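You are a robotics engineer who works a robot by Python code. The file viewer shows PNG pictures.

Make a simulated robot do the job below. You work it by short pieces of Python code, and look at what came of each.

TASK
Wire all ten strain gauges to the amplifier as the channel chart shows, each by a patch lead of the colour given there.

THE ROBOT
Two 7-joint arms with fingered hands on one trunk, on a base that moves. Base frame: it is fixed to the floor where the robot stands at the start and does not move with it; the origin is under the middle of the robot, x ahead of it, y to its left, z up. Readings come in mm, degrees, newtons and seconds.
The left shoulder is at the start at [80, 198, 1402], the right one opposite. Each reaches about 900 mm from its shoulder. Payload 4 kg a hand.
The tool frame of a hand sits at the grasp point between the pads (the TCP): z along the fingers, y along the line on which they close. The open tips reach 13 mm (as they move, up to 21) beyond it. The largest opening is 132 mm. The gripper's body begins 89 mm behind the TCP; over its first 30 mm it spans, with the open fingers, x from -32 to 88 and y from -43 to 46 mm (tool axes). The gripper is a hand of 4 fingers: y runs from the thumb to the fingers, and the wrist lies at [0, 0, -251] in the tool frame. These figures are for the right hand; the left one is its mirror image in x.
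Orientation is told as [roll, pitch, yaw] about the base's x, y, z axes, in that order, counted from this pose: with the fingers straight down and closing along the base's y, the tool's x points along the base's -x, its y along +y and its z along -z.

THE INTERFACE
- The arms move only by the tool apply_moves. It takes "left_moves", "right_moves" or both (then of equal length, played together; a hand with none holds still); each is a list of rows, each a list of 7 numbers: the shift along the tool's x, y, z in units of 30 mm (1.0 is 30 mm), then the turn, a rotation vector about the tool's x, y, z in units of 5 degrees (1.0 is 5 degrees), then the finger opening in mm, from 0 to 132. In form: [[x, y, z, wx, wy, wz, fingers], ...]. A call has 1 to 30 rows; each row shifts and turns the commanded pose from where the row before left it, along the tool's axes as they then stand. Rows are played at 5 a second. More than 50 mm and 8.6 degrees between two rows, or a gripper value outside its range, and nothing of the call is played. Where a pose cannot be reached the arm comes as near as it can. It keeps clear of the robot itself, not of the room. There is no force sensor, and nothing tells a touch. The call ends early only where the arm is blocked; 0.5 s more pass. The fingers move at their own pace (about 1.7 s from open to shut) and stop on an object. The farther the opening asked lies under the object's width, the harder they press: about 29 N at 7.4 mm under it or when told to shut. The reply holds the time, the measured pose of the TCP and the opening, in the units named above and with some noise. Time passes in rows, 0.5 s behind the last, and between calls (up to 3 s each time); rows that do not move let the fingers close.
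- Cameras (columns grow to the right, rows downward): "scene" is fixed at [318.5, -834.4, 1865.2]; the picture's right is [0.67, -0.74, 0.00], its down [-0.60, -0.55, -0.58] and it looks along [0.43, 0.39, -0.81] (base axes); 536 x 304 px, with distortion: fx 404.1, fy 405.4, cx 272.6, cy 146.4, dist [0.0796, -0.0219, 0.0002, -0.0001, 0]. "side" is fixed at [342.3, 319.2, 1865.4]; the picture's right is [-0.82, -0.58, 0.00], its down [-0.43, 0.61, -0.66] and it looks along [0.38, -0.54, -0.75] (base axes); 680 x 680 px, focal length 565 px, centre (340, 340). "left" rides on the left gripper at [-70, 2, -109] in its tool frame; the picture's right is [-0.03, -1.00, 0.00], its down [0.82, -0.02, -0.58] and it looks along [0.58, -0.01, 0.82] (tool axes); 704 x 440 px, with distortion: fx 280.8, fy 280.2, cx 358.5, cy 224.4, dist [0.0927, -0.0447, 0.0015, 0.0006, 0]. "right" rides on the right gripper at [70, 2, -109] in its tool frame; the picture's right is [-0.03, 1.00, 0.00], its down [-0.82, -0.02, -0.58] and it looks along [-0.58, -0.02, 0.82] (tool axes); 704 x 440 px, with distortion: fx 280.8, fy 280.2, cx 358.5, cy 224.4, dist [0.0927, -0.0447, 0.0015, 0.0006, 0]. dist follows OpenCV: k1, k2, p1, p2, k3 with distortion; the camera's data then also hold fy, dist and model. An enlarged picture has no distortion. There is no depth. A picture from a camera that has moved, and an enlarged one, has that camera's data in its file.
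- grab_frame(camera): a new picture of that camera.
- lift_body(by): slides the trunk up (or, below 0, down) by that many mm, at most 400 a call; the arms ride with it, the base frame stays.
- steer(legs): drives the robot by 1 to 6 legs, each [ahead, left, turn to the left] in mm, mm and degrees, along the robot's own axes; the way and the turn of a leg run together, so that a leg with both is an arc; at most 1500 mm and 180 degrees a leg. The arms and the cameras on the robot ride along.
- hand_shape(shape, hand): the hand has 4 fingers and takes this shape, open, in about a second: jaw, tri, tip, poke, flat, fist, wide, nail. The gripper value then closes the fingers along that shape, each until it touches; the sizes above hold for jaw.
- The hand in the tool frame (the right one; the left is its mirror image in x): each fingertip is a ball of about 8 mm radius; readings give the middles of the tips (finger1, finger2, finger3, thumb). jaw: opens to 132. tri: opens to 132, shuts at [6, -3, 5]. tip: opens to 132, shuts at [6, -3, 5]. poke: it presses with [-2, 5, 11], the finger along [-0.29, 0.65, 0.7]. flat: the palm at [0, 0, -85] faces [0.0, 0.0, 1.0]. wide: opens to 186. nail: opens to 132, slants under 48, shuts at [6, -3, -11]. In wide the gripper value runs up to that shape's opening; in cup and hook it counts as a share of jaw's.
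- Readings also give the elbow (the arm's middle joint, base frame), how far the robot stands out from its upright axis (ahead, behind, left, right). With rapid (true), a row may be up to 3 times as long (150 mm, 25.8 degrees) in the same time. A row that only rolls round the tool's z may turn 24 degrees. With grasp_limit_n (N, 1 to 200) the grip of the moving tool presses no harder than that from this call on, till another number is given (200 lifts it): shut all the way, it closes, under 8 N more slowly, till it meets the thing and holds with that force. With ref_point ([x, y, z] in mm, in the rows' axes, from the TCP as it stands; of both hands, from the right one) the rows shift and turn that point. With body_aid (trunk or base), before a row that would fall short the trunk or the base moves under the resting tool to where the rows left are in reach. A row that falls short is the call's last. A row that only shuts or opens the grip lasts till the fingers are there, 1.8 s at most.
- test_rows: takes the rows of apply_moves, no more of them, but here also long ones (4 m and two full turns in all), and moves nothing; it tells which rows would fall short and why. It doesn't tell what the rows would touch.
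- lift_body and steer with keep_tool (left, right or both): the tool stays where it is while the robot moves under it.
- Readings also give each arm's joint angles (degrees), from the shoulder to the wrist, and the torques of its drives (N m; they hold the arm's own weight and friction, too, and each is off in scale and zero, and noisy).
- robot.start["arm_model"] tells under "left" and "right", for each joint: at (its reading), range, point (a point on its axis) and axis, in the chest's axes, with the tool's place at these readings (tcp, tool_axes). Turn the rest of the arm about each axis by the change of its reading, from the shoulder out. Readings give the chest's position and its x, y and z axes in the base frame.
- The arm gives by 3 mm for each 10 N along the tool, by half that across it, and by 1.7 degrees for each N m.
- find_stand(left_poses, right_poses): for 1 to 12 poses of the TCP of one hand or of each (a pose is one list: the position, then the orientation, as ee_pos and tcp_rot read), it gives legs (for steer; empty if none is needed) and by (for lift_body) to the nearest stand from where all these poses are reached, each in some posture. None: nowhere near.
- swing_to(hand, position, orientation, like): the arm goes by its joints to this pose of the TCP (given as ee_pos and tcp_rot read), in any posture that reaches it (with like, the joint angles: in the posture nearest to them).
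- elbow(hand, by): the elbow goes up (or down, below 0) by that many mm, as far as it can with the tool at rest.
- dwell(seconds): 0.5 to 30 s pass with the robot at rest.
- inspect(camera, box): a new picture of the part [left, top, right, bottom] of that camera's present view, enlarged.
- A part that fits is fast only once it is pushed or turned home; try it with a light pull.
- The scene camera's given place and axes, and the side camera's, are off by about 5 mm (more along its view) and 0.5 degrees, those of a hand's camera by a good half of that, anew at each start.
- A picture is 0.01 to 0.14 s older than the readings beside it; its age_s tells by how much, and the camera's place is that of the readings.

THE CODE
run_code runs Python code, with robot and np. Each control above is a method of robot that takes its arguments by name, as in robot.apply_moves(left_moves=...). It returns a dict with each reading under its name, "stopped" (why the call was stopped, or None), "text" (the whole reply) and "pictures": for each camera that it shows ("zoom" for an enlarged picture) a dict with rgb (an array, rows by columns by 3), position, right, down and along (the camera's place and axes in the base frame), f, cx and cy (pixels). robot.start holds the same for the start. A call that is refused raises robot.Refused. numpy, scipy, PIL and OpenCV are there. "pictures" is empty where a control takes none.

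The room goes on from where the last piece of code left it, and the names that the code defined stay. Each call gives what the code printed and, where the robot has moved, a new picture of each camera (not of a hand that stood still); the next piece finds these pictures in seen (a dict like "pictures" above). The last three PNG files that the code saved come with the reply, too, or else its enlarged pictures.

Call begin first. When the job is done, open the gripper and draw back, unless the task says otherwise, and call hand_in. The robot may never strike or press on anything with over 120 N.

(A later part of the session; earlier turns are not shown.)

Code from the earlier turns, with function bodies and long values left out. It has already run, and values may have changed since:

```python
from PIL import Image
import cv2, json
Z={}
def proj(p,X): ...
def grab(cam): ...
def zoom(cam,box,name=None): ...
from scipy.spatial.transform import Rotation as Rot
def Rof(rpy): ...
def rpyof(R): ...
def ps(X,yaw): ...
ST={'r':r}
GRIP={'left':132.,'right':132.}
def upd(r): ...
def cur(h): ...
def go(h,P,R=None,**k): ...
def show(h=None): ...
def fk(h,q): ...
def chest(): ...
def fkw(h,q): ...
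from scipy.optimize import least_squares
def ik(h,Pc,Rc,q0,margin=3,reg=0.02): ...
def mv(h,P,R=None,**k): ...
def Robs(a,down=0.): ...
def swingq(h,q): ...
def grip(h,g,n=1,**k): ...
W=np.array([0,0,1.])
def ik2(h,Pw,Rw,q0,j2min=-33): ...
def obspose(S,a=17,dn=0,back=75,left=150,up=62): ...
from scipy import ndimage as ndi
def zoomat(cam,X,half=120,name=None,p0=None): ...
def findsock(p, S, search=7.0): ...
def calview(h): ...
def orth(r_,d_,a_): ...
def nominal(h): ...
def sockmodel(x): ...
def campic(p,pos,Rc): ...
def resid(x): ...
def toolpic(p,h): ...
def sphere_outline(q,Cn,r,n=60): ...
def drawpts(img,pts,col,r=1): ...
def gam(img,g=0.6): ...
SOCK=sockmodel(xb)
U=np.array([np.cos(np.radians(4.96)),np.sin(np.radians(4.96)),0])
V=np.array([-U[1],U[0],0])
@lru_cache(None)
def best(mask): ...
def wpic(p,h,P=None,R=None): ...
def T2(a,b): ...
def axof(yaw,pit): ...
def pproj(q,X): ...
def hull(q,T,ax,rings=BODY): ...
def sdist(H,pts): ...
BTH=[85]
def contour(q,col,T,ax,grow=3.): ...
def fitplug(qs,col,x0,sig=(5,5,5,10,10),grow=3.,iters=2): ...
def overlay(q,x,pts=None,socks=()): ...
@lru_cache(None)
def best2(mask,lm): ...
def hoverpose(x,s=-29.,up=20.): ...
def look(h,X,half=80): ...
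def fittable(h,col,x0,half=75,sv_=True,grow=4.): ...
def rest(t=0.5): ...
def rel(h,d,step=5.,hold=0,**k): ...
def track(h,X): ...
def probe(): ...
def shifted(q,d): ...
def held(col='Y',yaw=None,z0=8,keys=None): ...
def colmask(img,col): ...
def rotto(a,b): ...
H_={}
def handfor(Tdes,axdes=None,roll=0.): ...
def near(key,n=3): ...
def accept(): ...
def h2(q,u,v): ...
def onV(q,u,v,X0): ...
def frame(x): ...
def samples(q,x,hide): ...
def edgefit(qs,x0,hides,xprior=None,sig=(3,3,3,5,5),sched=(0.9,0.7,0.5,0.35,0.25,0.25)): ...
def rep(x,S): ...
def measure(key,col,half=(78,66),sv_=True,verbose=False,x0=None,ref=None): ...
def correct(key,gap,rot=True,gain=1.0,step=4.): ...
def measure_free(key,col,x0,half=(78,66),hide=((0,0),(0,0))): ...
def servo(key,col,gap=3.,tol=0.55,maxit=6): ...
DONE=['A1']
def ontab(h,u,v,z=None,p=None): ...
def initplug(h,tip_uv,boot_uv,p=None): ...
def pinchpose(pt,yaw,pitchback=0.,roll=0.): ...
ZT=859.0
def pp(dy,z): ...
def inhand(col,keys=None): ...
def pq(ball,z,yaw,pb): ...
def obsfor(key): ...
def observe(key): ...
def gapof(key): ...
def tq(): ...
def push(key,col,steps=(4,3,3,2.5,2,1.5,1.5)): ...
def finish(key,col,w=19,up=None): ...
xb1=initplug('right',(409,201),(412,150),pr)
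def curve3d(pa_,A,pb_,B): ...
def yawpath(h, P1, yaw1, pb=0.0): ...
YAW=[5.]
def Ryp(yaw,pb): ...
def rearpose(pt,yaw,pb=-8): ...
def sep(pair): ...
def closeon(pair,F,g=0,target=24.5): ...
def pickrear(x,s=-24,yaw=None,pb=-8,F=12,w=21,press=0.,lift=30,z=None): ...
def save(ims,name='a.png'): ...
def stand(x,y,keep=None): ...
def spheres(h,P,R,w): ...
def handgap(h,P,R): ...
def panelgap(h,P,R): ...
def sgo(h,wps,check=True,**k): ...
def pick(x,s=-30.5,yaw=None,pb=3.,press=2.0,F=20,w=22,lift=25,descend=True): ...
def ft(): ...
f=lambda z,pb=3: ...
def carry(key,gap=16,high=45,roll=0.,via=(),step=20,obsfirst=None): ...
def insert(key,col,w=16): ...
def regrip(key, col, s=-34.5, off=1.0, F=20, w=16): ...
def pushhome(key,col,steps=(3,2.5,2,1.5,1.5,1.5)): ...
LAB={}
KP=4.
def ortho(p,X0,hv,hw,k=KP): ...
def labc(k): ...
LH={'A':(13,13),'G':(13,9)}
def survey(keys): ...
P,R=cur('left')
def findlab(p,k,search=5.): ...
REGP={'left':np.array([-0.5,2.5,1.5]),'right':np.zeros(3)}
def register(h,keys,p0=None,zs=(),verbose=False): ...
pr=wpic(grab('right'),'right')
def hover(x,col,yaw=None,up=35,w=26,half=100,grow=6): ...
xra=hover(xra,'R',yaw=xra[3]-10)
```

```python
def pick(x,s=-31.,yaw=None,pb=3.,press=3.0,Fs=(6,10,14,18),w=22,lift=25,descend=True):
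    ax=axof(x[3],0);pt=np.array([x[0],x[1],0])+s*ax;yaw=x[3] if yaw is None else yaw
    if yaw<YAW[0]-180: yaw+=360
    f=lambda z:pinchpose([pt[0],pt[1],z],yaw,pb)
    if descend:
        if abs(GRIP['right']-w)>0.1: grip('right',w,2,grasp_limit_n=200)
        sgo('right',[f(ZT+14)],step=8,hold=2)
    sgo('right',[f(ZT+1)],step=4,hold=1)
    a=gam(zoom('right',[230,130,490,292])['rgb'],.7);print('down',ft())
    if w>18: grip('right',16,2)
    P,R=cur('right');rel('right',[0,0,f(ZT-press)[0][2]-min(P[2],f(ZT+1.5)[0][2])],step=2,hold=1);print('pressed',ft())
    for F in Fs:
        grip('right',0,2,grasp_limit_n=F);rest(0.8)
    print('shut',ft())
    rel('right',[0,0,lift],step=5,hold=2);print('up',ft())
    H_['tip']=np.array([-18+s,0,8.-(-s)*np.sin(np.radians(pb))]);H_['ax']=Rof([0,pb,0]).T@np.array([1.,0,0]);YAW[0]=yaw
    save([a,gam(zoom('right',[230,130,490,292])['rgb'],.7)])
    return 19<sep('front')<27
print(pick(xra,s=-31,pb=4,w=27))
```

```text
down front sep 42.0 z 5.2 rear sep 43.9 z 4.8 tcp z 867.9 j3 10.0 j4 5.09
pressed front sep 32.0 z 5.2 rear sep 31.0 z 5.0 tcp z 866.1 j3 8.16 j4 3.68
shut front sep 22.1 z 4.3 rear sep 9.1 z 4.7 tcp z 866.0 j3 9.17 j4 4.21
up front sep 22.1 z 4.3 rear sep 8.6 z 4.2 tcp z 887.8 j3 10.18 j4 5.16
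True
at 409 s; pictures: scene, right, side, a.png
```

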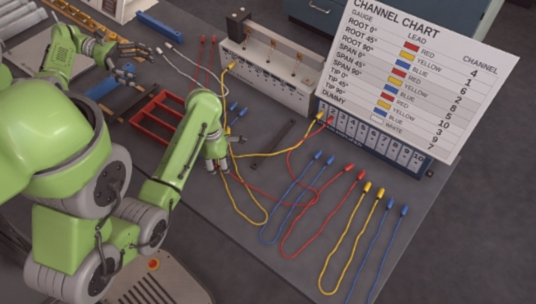

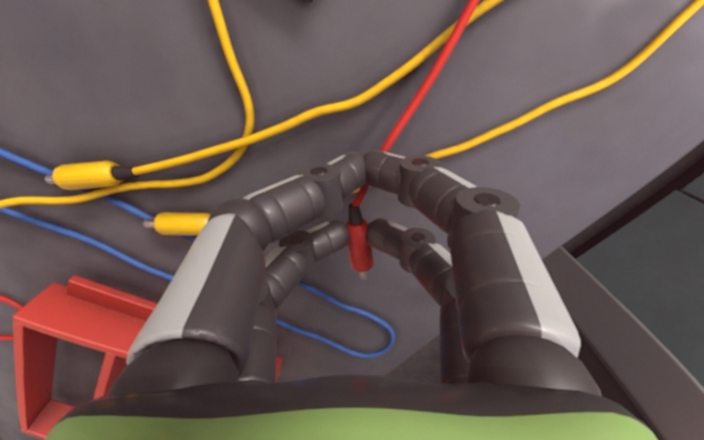

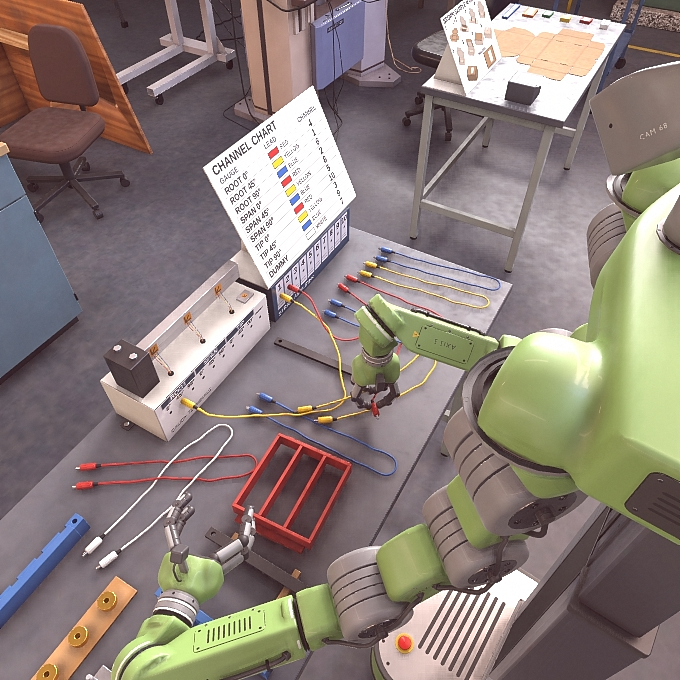

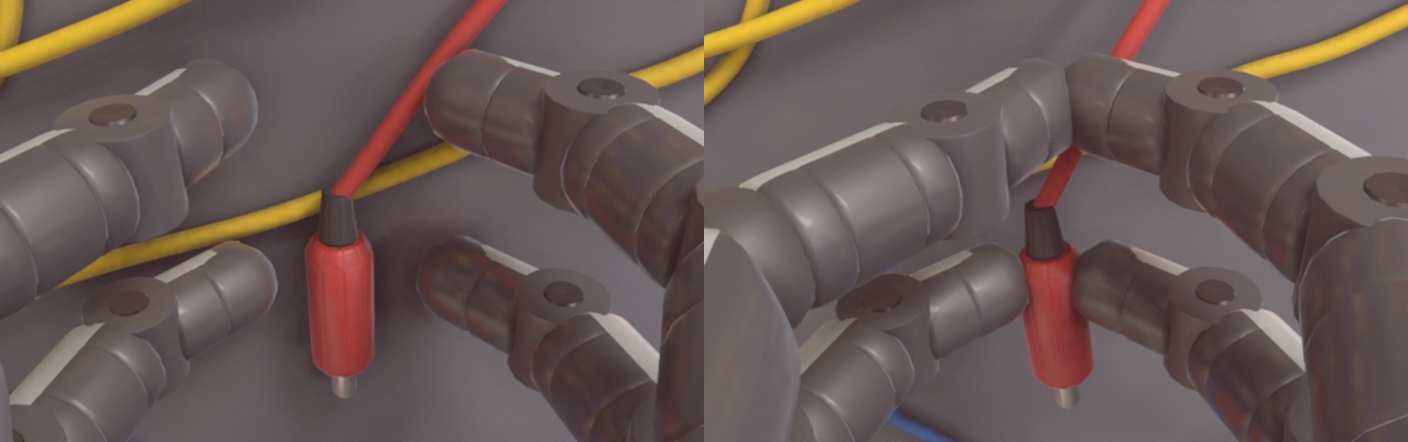

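```python
def ownfit(col,sv_=False):
    P,R=cur('right');Rz=Rot.from_euler('z',-rpyof(R)[2],degrees=True).as_matrix()
    T0=P+R@H_['tip'];a0=R@H_['ax'];p0,zr=look('right',T0-25*a0,78)
    xi=np.array([*T0,np.degrees(np.arctan2(a0[1],a0[0])),np.degrees(np.arcsin(a0[2]))])
    xc,cs,inl=fitplug([zr],col,xi,sig=(3,3,.3,10,1.),grow=5)
    H_['tip']=R.T@(xc[:3]-P);H_['ax']=R.T@axof(*xc[3:]);print('in hand',H_,np.round(inl))
    if sv_: save([overlay(zr,xc,cs[0][0])])
P,R=cur('right')
sgo('right',[(P+[0,0,45],R)]+yawpath('right',[830,-240,965],5,3),step=14,astep=6,hold=1)
ownfit('R')
stand(447,-215,keep='right');show();print(ft())
```

```text
in hand {'tip': array([-49.97,   4.47,   5.61]), 'ax': array([-0.97,  0.21, -0.06])} [26.]
base [452.5, -210.6, -0.2]
left [912.1, 105.2, 973.6] [1.3, -80.1, -67.7] w 91.1 q [51.6, 4.1, 33.0, 48.4, 144.8, -157.2, 57.7] el [622.3, 94.4, 1078.0]
right [833.5, -241.3, 966.2] [0.1, 2.7, 4.8] w 0.0 q [-28.7, -28.8, 73.8, 71.0, 106.0, 165.0, 38.9] el [587.2, -381.2, 1117.6]
base [452.5, -210.6, -0.2] chest [454.3, -209.9, 1356.9] t 418.7
front sep 21.4 z 4.2 rear sep 8.6 z 4.2 tcp z 966.2 j3 10.83 j4 4.93
at 419 s; pictures: scene, right, left, side, 859_zoom.png
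```

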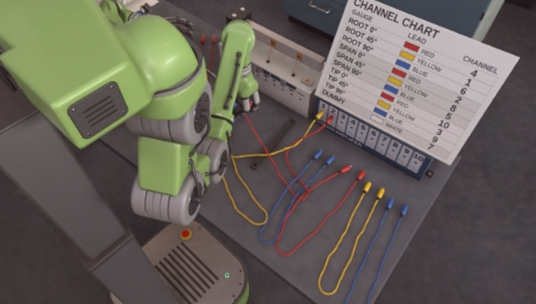

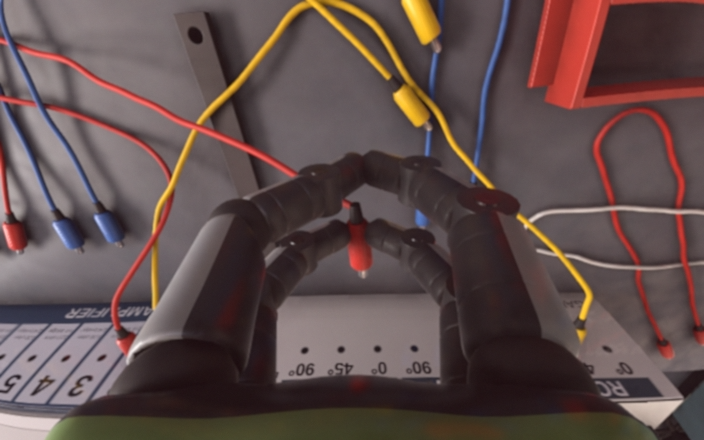

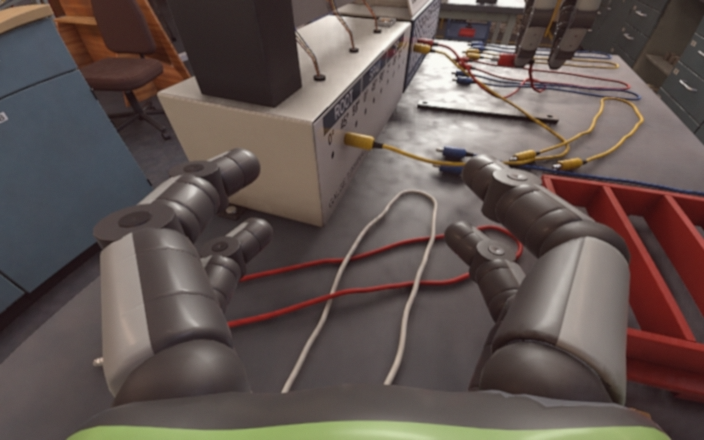

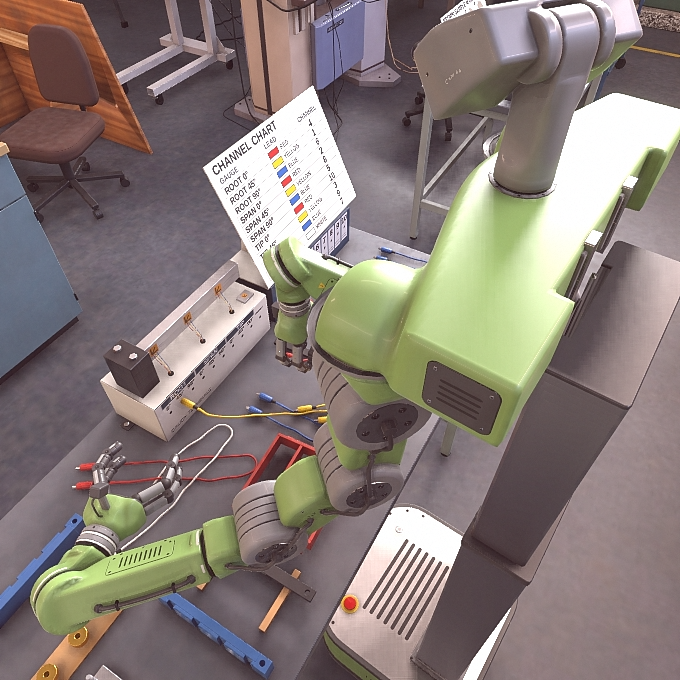

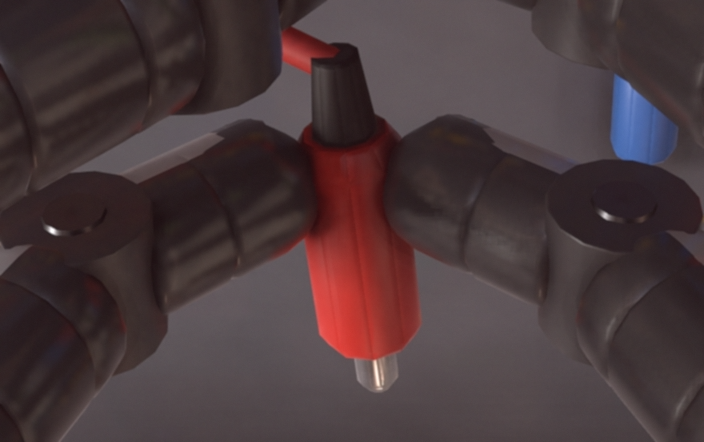

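```python
carry('G4',step=14,obsfirst=True);ownfit('R');x=measure('G4','R')
```

```text
left [892.7, 28.9, 975.4] [1.2, -82.1, -71.1] w 91.1 q [45.8, -9.4, 40.3, 51.5, 139.9, -150.2, 49.9] el [594.8, 51.0, 1085.4]
base [452.3, -210.6, -0.1] chest [453.9, -210.6, 1376.4] t 420.6
front sep 10.1 z 1.9 rear sep 8.6 z 4.2 tcp z 928.0 j3 10.45 j4 5.21
in hand {'tip': array([-49.97,   4.47,   5.61]), 'ax': array([-0.97,  0.21, -0.06])} [0.]
G4 gap 15.79 left 1.81 up 1.47 yaw 4.92 pitch -1.54 [[10, 0, 2], [22, 0, 7]] tip/tool [-51.    7.1   5.3] socks G4 9 / G3g3G4g4 7
at 425 s; pictures: scene, right, left, side, a.png
```

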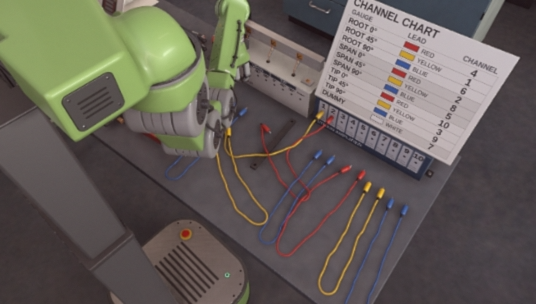

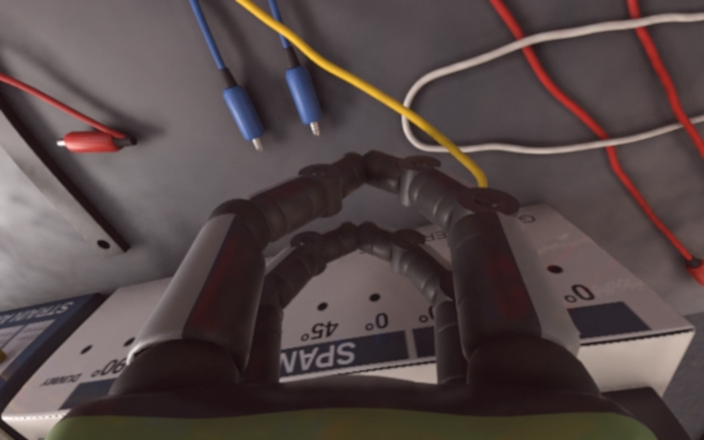

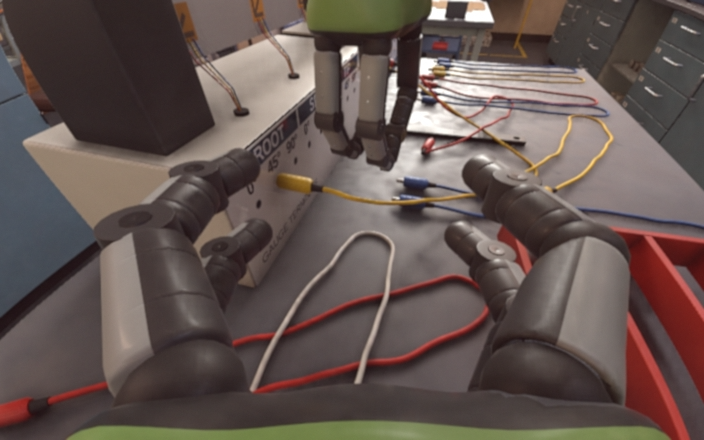

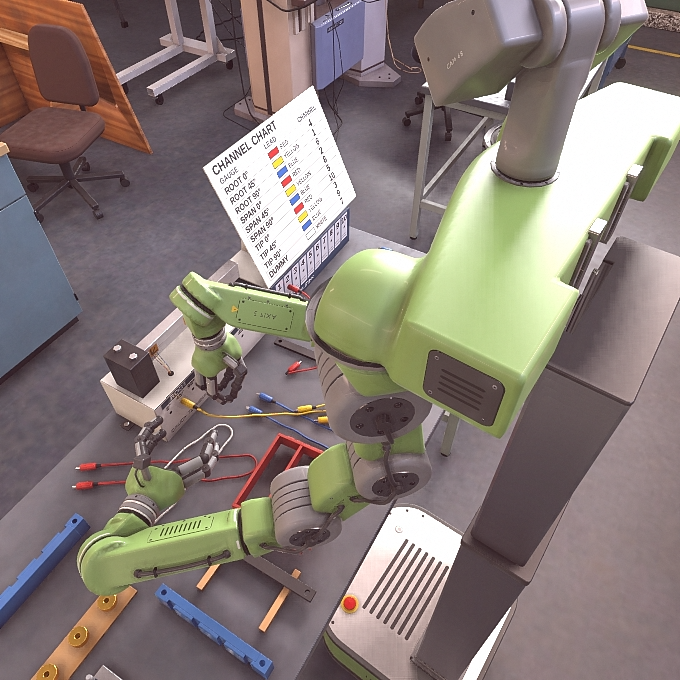

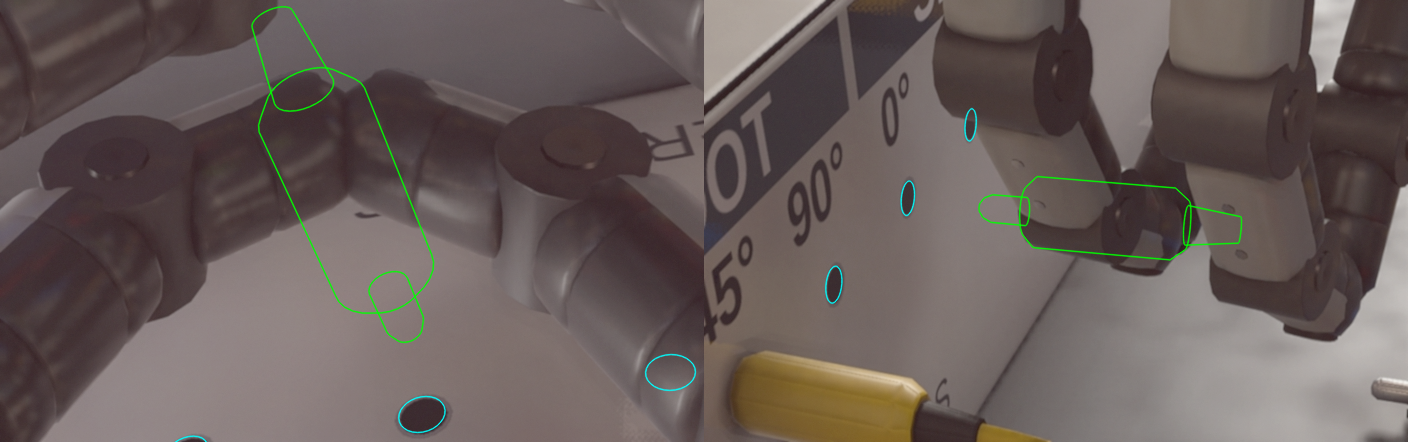

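```python
P,R=cur('right');grip('right',60,1,grasp_limit_n=200)
sgo('right',[(P-35*U+35*W,None),([880,-330,975],Rof([0,0,5])),([860,-450,975],Rof([0,0,5]))],g=132);YAW[0]=5
zoom('right',[60,0,660,375],'a');p=Z['a'];save([gam(p['rgb'],.8)])
mv('right',[880,-200,975],Rof([0,0,5]));
zs=zoom('scene',[230,100,390,260],'b');im=Image.open('b.png');im.resize((im.width*2,im.height*2),Image.LANCZOS).save('b.png')
```

```text
at 432 s; pictures: scene, right, side, a.png, b.png
```

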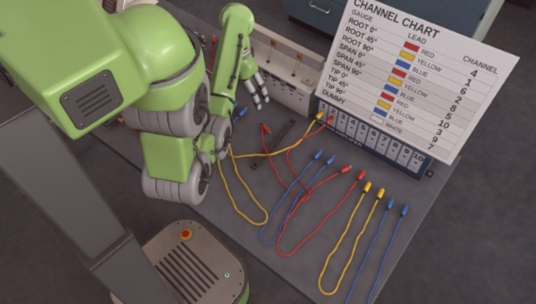

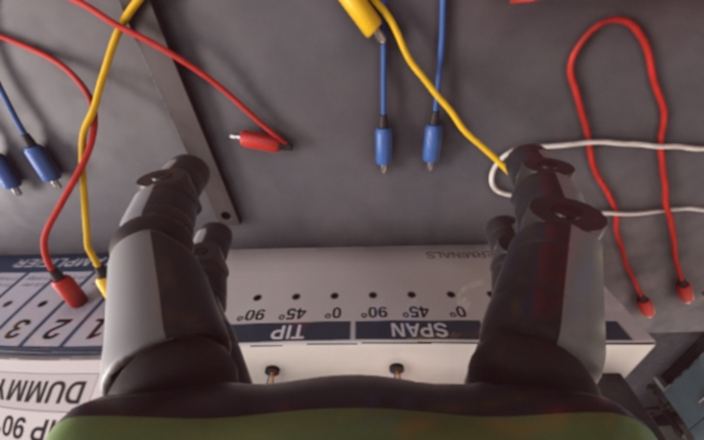

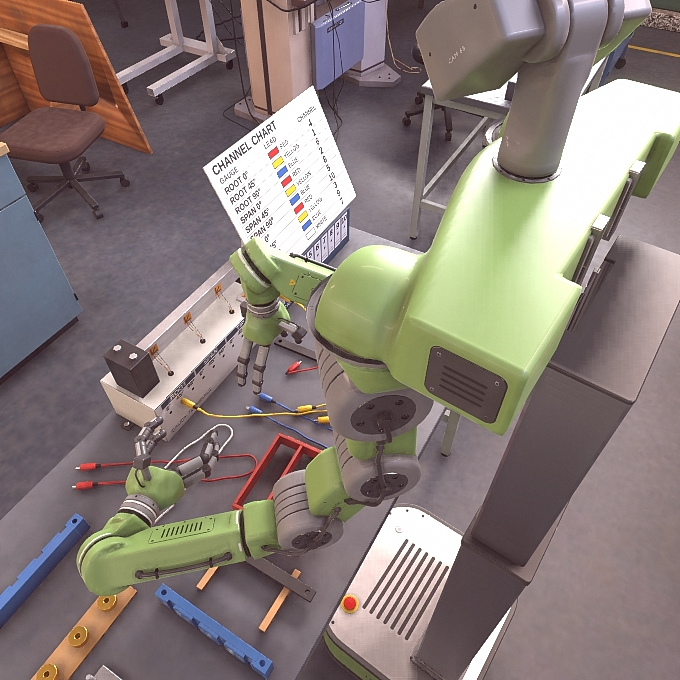

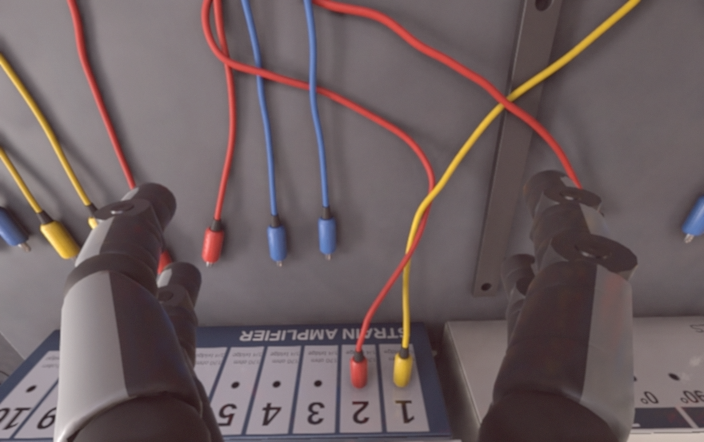

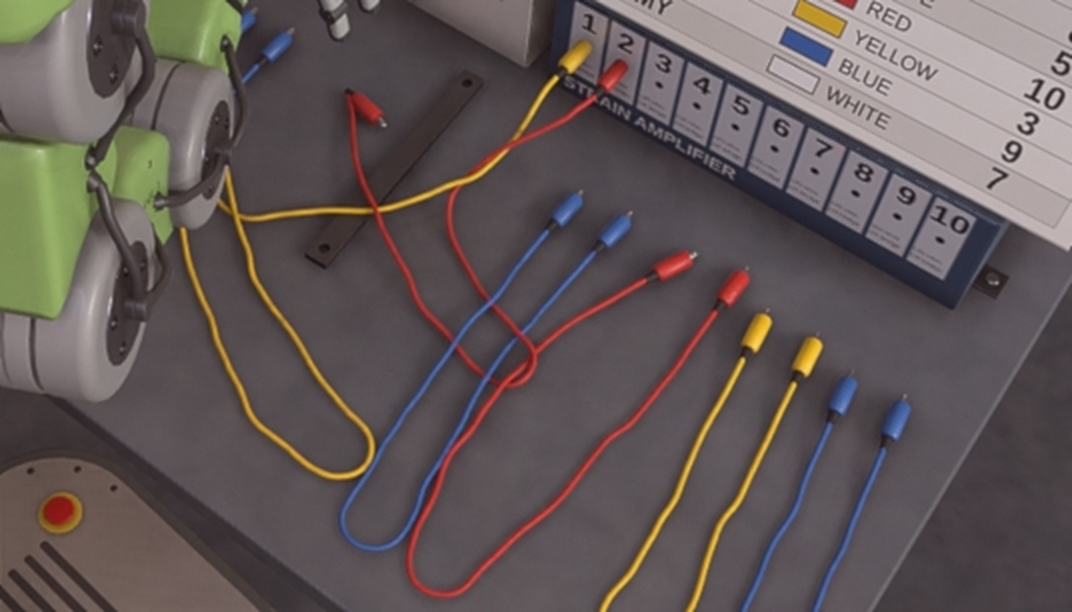

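```python
observe('G2')
xb1=hover(xb1,'B',up=62,w=24,half=90)
```

```text
left [912.2, 99.7, 972.0] [-0.5, -79.9, -65.8] w 91.1 q [51.0, 7.1, 24.2, 52.7, 141.7, -154.7, 54.2] el [618.1, 94.4, 1086.1]
base [452.3, -210.6, -0.2] chest [454.0, -211.0, 1376.0] t 434.9
table fit [ 914.79 -176.46  855.2     6.28   -0.  ] [36.]
at 437 s; pictures: scene, right, left, side, a.png
```

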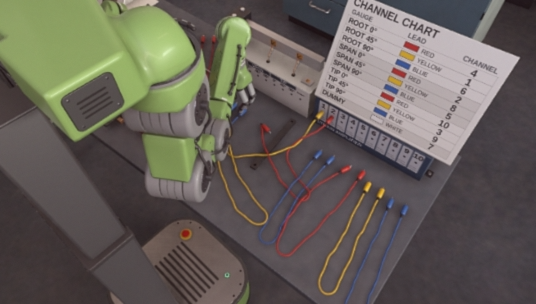

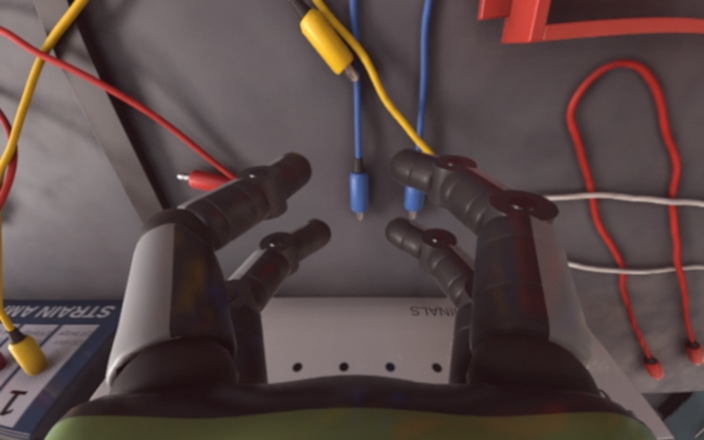

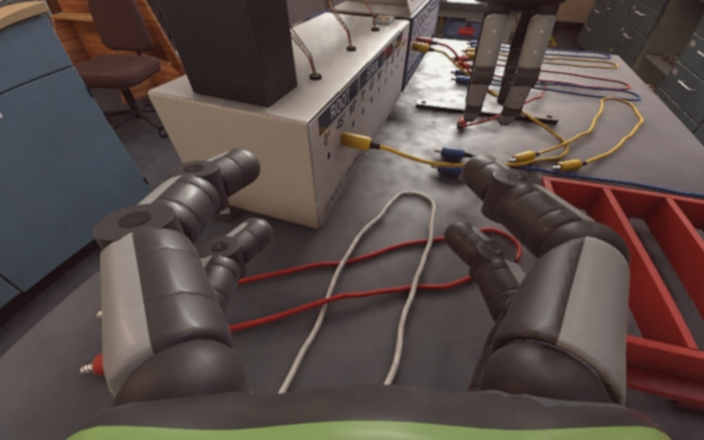

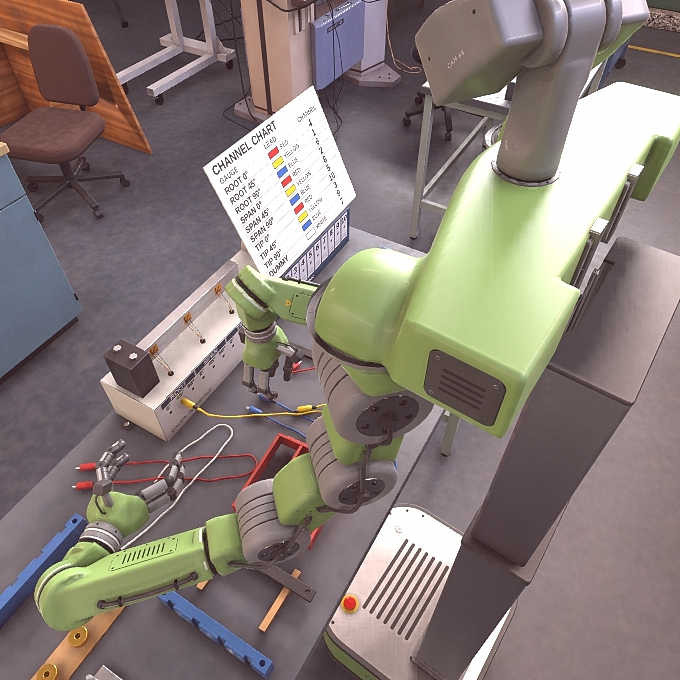

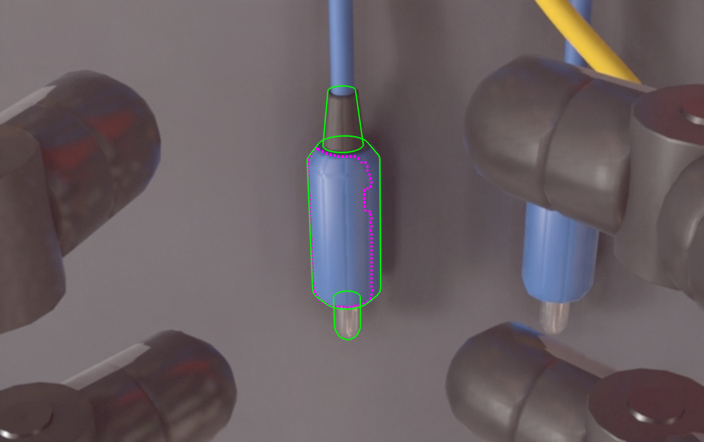

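```python
BTH[0]=62
def slidein(x,ahead=40,s=-30.,pb=1.5,w=23,yaw=None,z0=3.):
    ax=axof(x[3],0);pt=np.array([x[0],x[1],0])+s*ax;yaw=x[3] if yaw is None else yaw
    f=lambda a,z:pinchpose([*(pt+a*ax)[:2],z],yaw,pb);P,R=cur('right');z1=(P+R@[-18,0,5])[2]
    sgo('right',[f(ahead,z1),f(ahead,ZT+z0+6)],g=w,step=12,hold=0)
    sgo('right',[f(ahead-6,ZT+z0),f(0,ZT+z0)],step=5,hold=2)
    P,R=cur('right');p0l,zl=look('left',P,75);save([gam(zoom('right',[190,70,530,282])['rgb'],.7),gam(zl['rgb'],.7)])
slidein(xb1,ahead=38)
```

```text
at 442 s; pictures: scene, right, side, a.png
```

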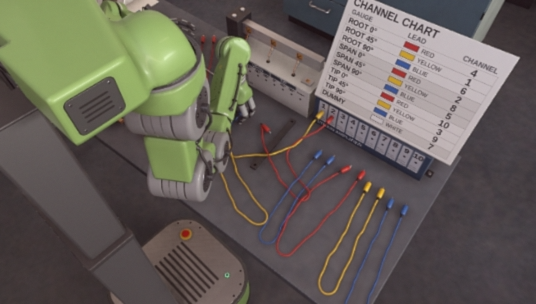

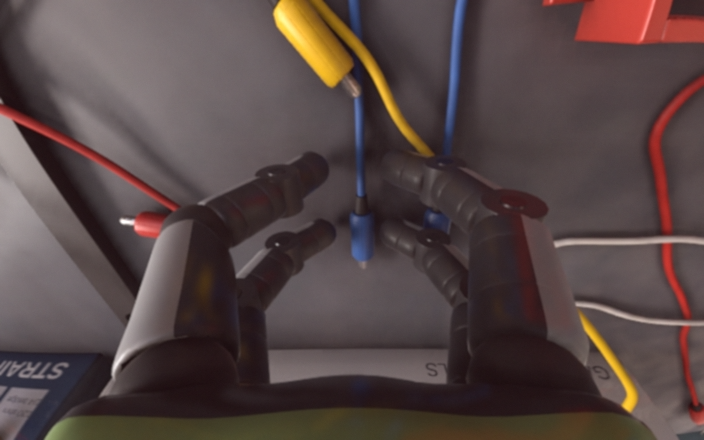

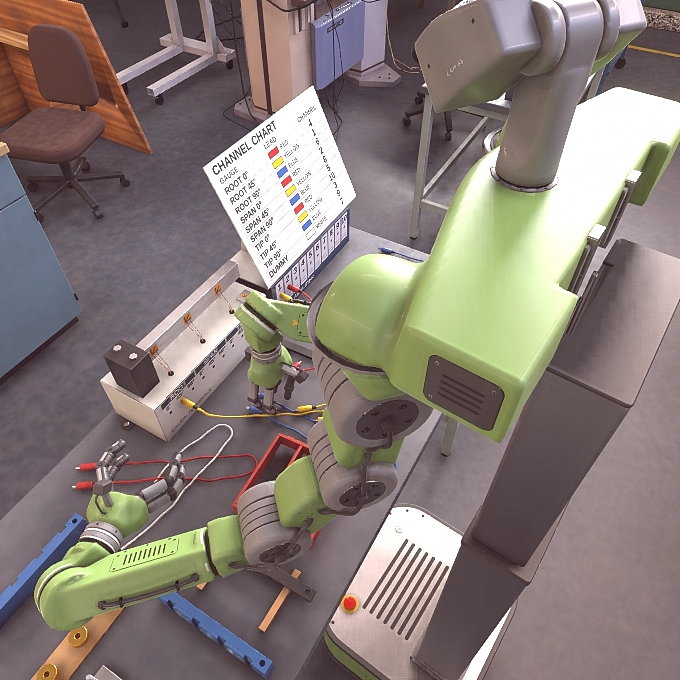

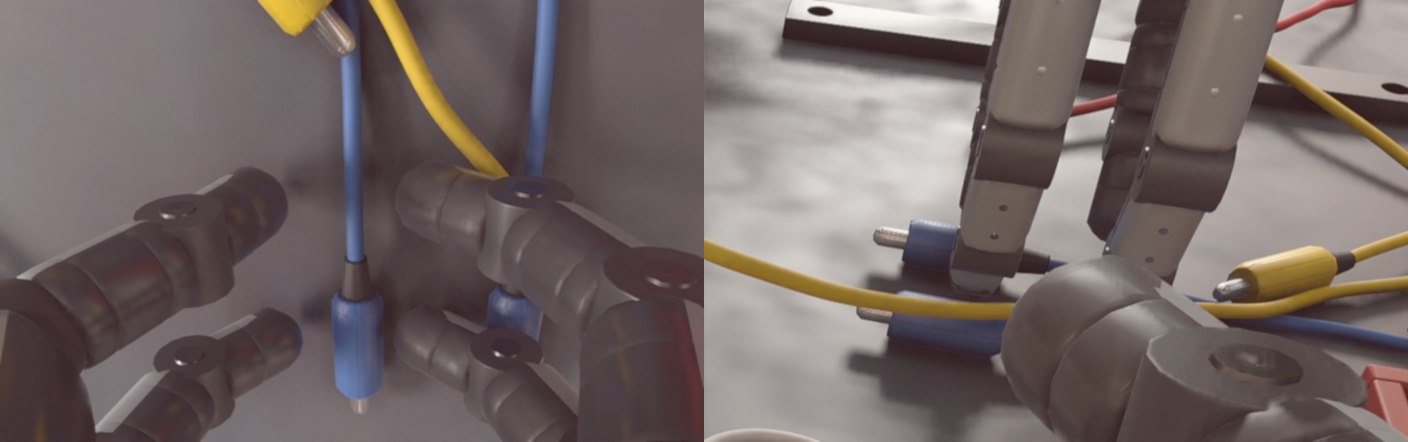

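```python
print(pick(xb1,s=-30,pb=1.5,w=23,descend=False))
```

```text
down front sep 38.7 z 5.4 rear sep 39.1 z 5.3 tcp z 864.4 j3 10.15 j4 5.67
pressed front sep 31.9 z 5.0 rear sep 31.7 z 5.2 tcp z 864.0 j3 8.67 j4 4.12
shut front sep 22.7 z 3.8 rear sep 7.3 z 5.1 tcp z 864.4 j3 8.15 j4 4.03
up front sep 21.0 z 3.8 rear sep 7.3 z 5.1 tcp z 886.8 j3 10.17 j4 5.11
True
at 453 s; pictures: scene, right, side, a.png
```

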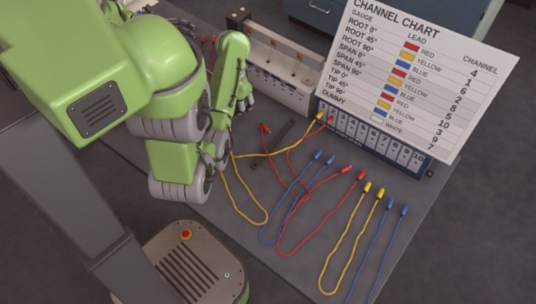

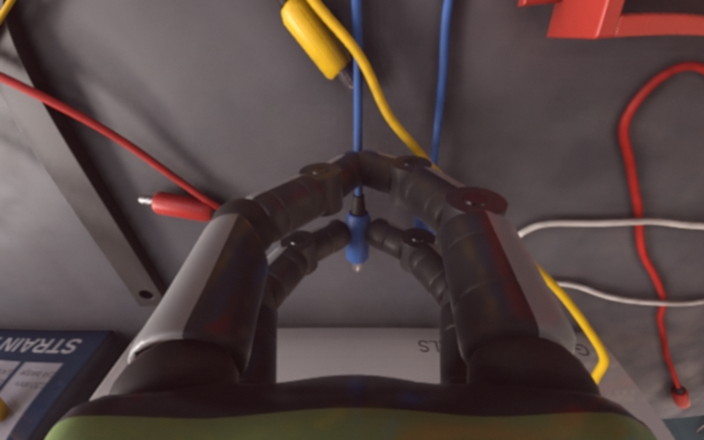

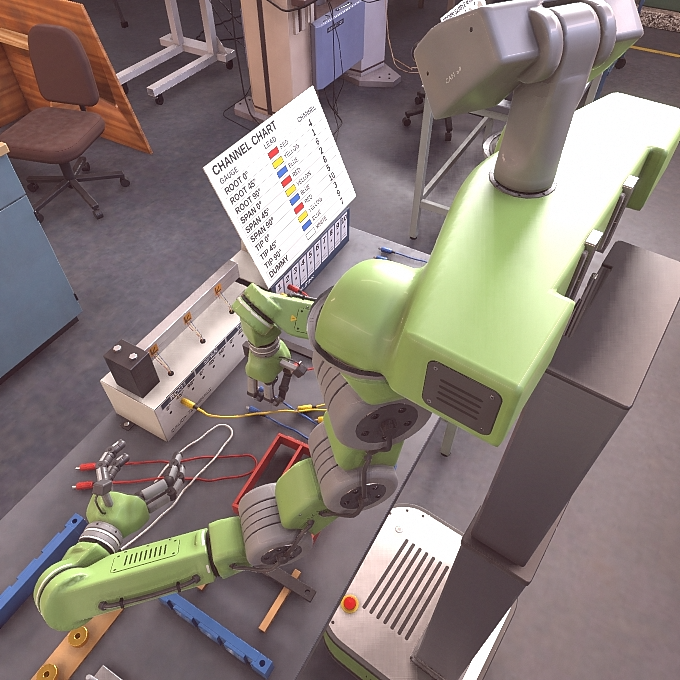

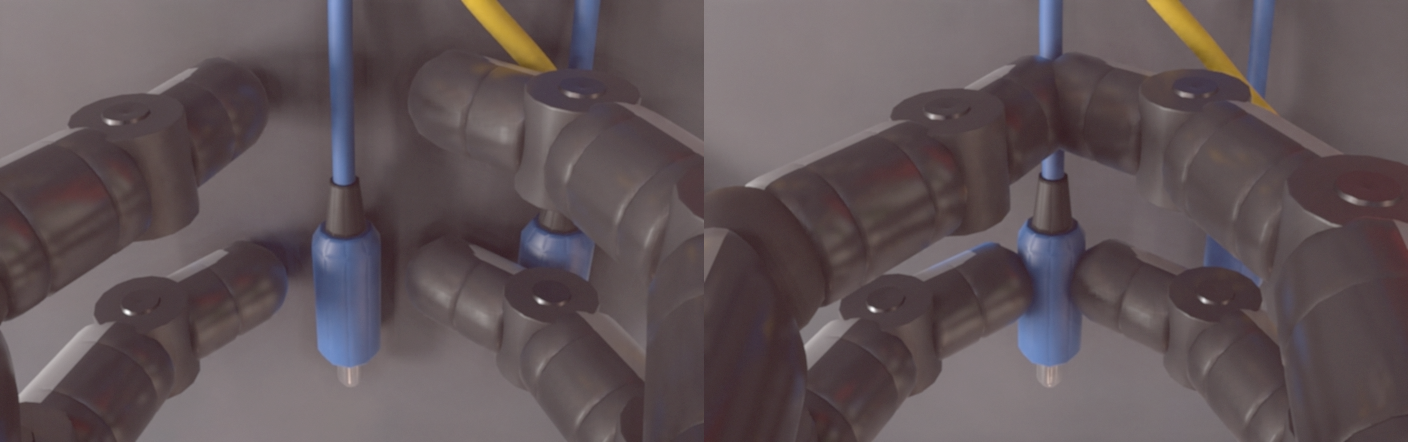

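```python
def tow(pts,step=12,pb=1.5):
    for x_,y_,z_,yaw in pts:
        P1,R1=pinchpose([x_,y_,z_],yaw,pb)
        sgo('right',[(P1,R1)],step=step,astep=6,hold=0);YAW[0]=yaw
        print((x_,y_,z_,yaw),ft())
        if sep('front')<17: raise RuntimeError('grip lost')
tow([(920,-215,925,-25),(930,-300,945,-55),(935,-400,948,-62),(940,-490,948,-62),(945,-575,945,-60)])
zs=zoom('scene',[170,70,390,250],'b');im=Image.open('b.png');im.resize((im.width*2,im.height*2),Image.LANCZOS).save('b.png')
```

```text
(920, -215, 925, -25) front sep 21.0 z 3.8 rear sep 7.3 z 5.1 tcp z 929.4 j3 10.74 j4 5.21
(930, -300, 945, -55) front sep 11.2 z 3.0 rear sep 7.9 z 5.0 tcp z 950.5 j3 10.92 j4 5.52
Traceback (most recent call last):
  File "code88", line 8, in <module>
    tow([(920,-215,925,-25),(930,-300,945,-55),(935,-400,948,-62),(940,-490,948,-62),(945,-575,945,-60)])
    ~~~^^^^^^^^^^^^^^^^^^^^^^^^^^^^^^^^^^^^^^^^^^^^^^^^^^^^^^^^^^^^^^^^^^^^^^^^^^^^^^^^^^^^^^^^^^^^^^^^^^
  File "code88", line 7, in tow
    if sep('front')<17: raise RuntimeError('grip lost')
                        ^^^^^^^^^^^^^^^^^^^^^^^^^^^^^^^
RuntimeError: grip lost
at 457 s; pictures: scene, right, side
```

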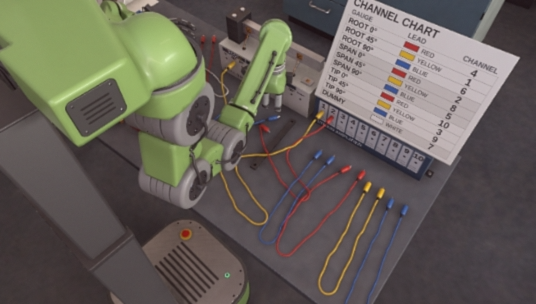

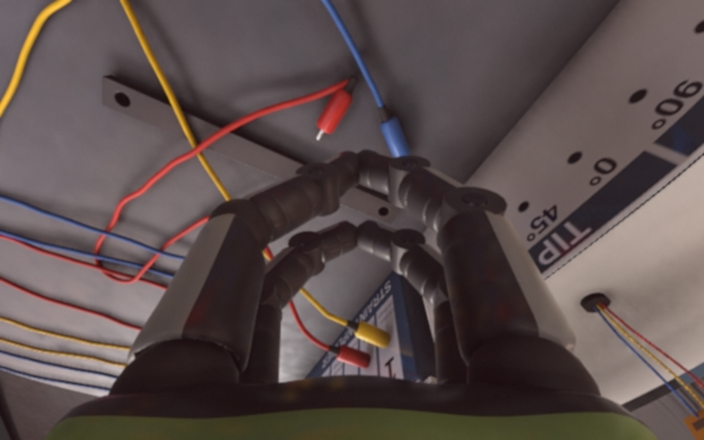

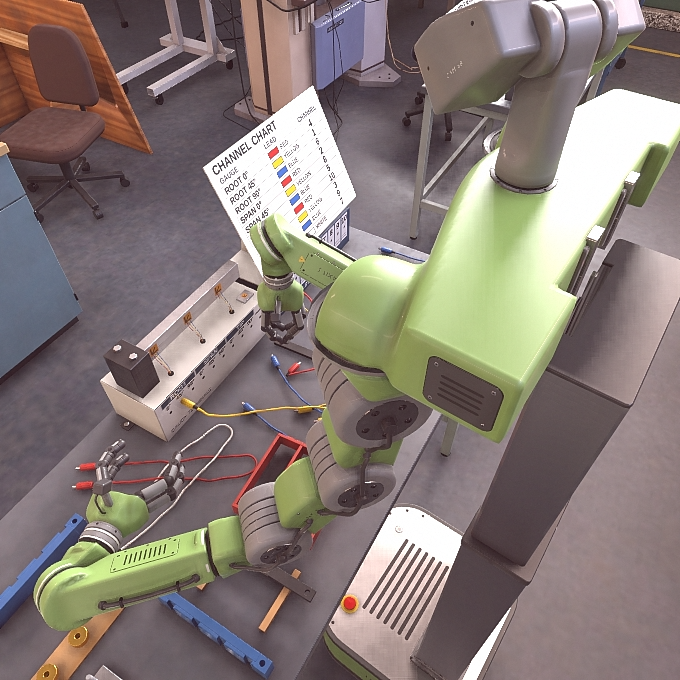

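```python
grip('right',60,1,grasp_limit_n=200)
mv('right',[900,-250,950],Rof([0,0,-15]),g=110,hold=2);YAW[0]=-15
pr=wpic(grab('right'),'right');zr=wpic(zoom('right',[160,40,560,290]),'right');save([gam(zr['rgb'],.8)])
```

```text
at 460 s; pictures: scene, right, side, a.png
```

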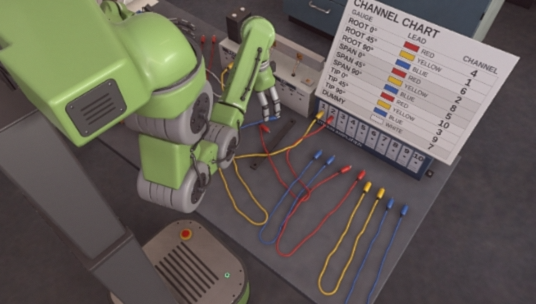

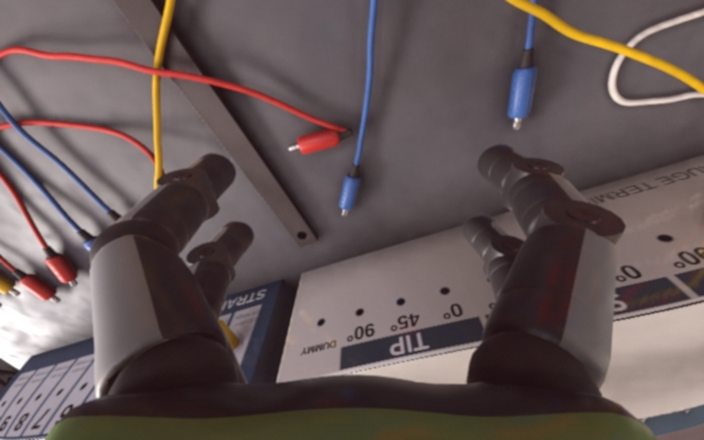

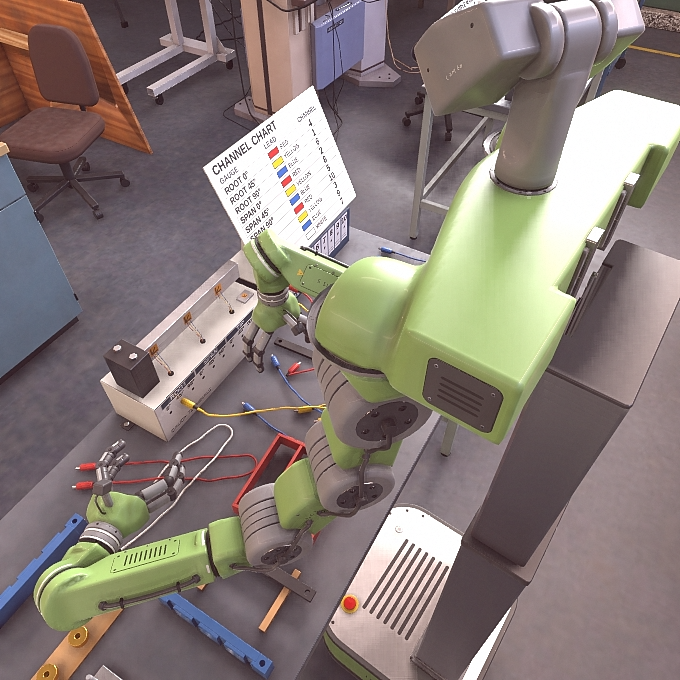

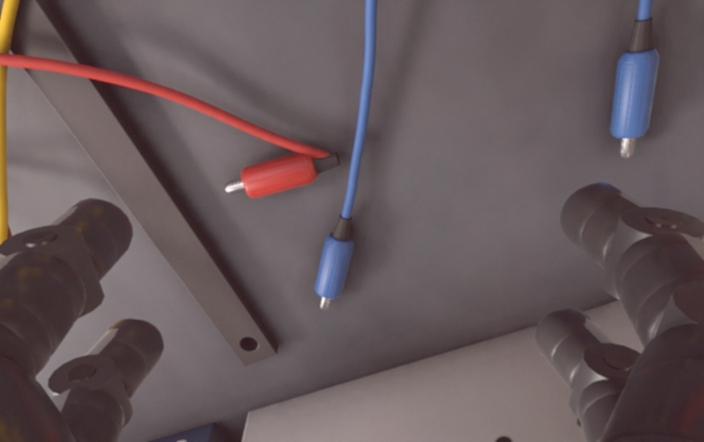

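```python
sgo('right',yawpath('right',[885,-130,965],95),g=13,astep=8,hold=3);show('right')
P,R=cur('right');ims=[gam(look('left',P+[0,0,10],60)[1]['rgb'],.6)];print(ft())
upd(robot.hand_shape(shape='nail',hand='right'));GRIP['right']=132
for w in (24,13,0):
    grip('right',w,3);rest(1.0);print(w,ST['r']['right_fingertips'],ST['r']['right_gripper_width']);ims.append(gam(look('left',P+[0,0,10],60)[1]['rgb'],.6))
Image.fromarray(np.vstack([np.hstack(ims[:2]),np.hstack(ims[2:])])).save('a.png')
```

```text
right [885.3, -129.6, 963.0] [-0.4, 0.1, 94.8] w 13.5 q [-38.8, -8.1, 76.1, 37.5, 130.9, 132.8, -15.1] el [646.7, -317.1, 1168.4]
base [452.3, -210.6, -0.2] chest [454.9, -210.4, 1365.3] t 463.4
front sep 28.0 z 5.5 rear sep 28.6 z 4.5 tcp z 963.0 j3 10.94 j4 5.83
24 [[17.2, 20.2, -10.9], [-18.0, 20.1, -10.8], [-18.5, -20.0, -11.2], [17.8, -20.1, -11.7]] 23.6
13 [[18.6, 14.4, -10.7], [-18.9, 14.0, -11.3], [-18.6, -13.6, -11.3], [17.6, -13.8, -10.6]] 12.3
0 [[18.1, 5.0, -11.8], [-19.0, 4.7, -12.9], [-18.9, -5.2, -11.6], [19.1, -4.6, -12.0]] 0.0
at 473 s; pictures: scene, right, side, a.png
```

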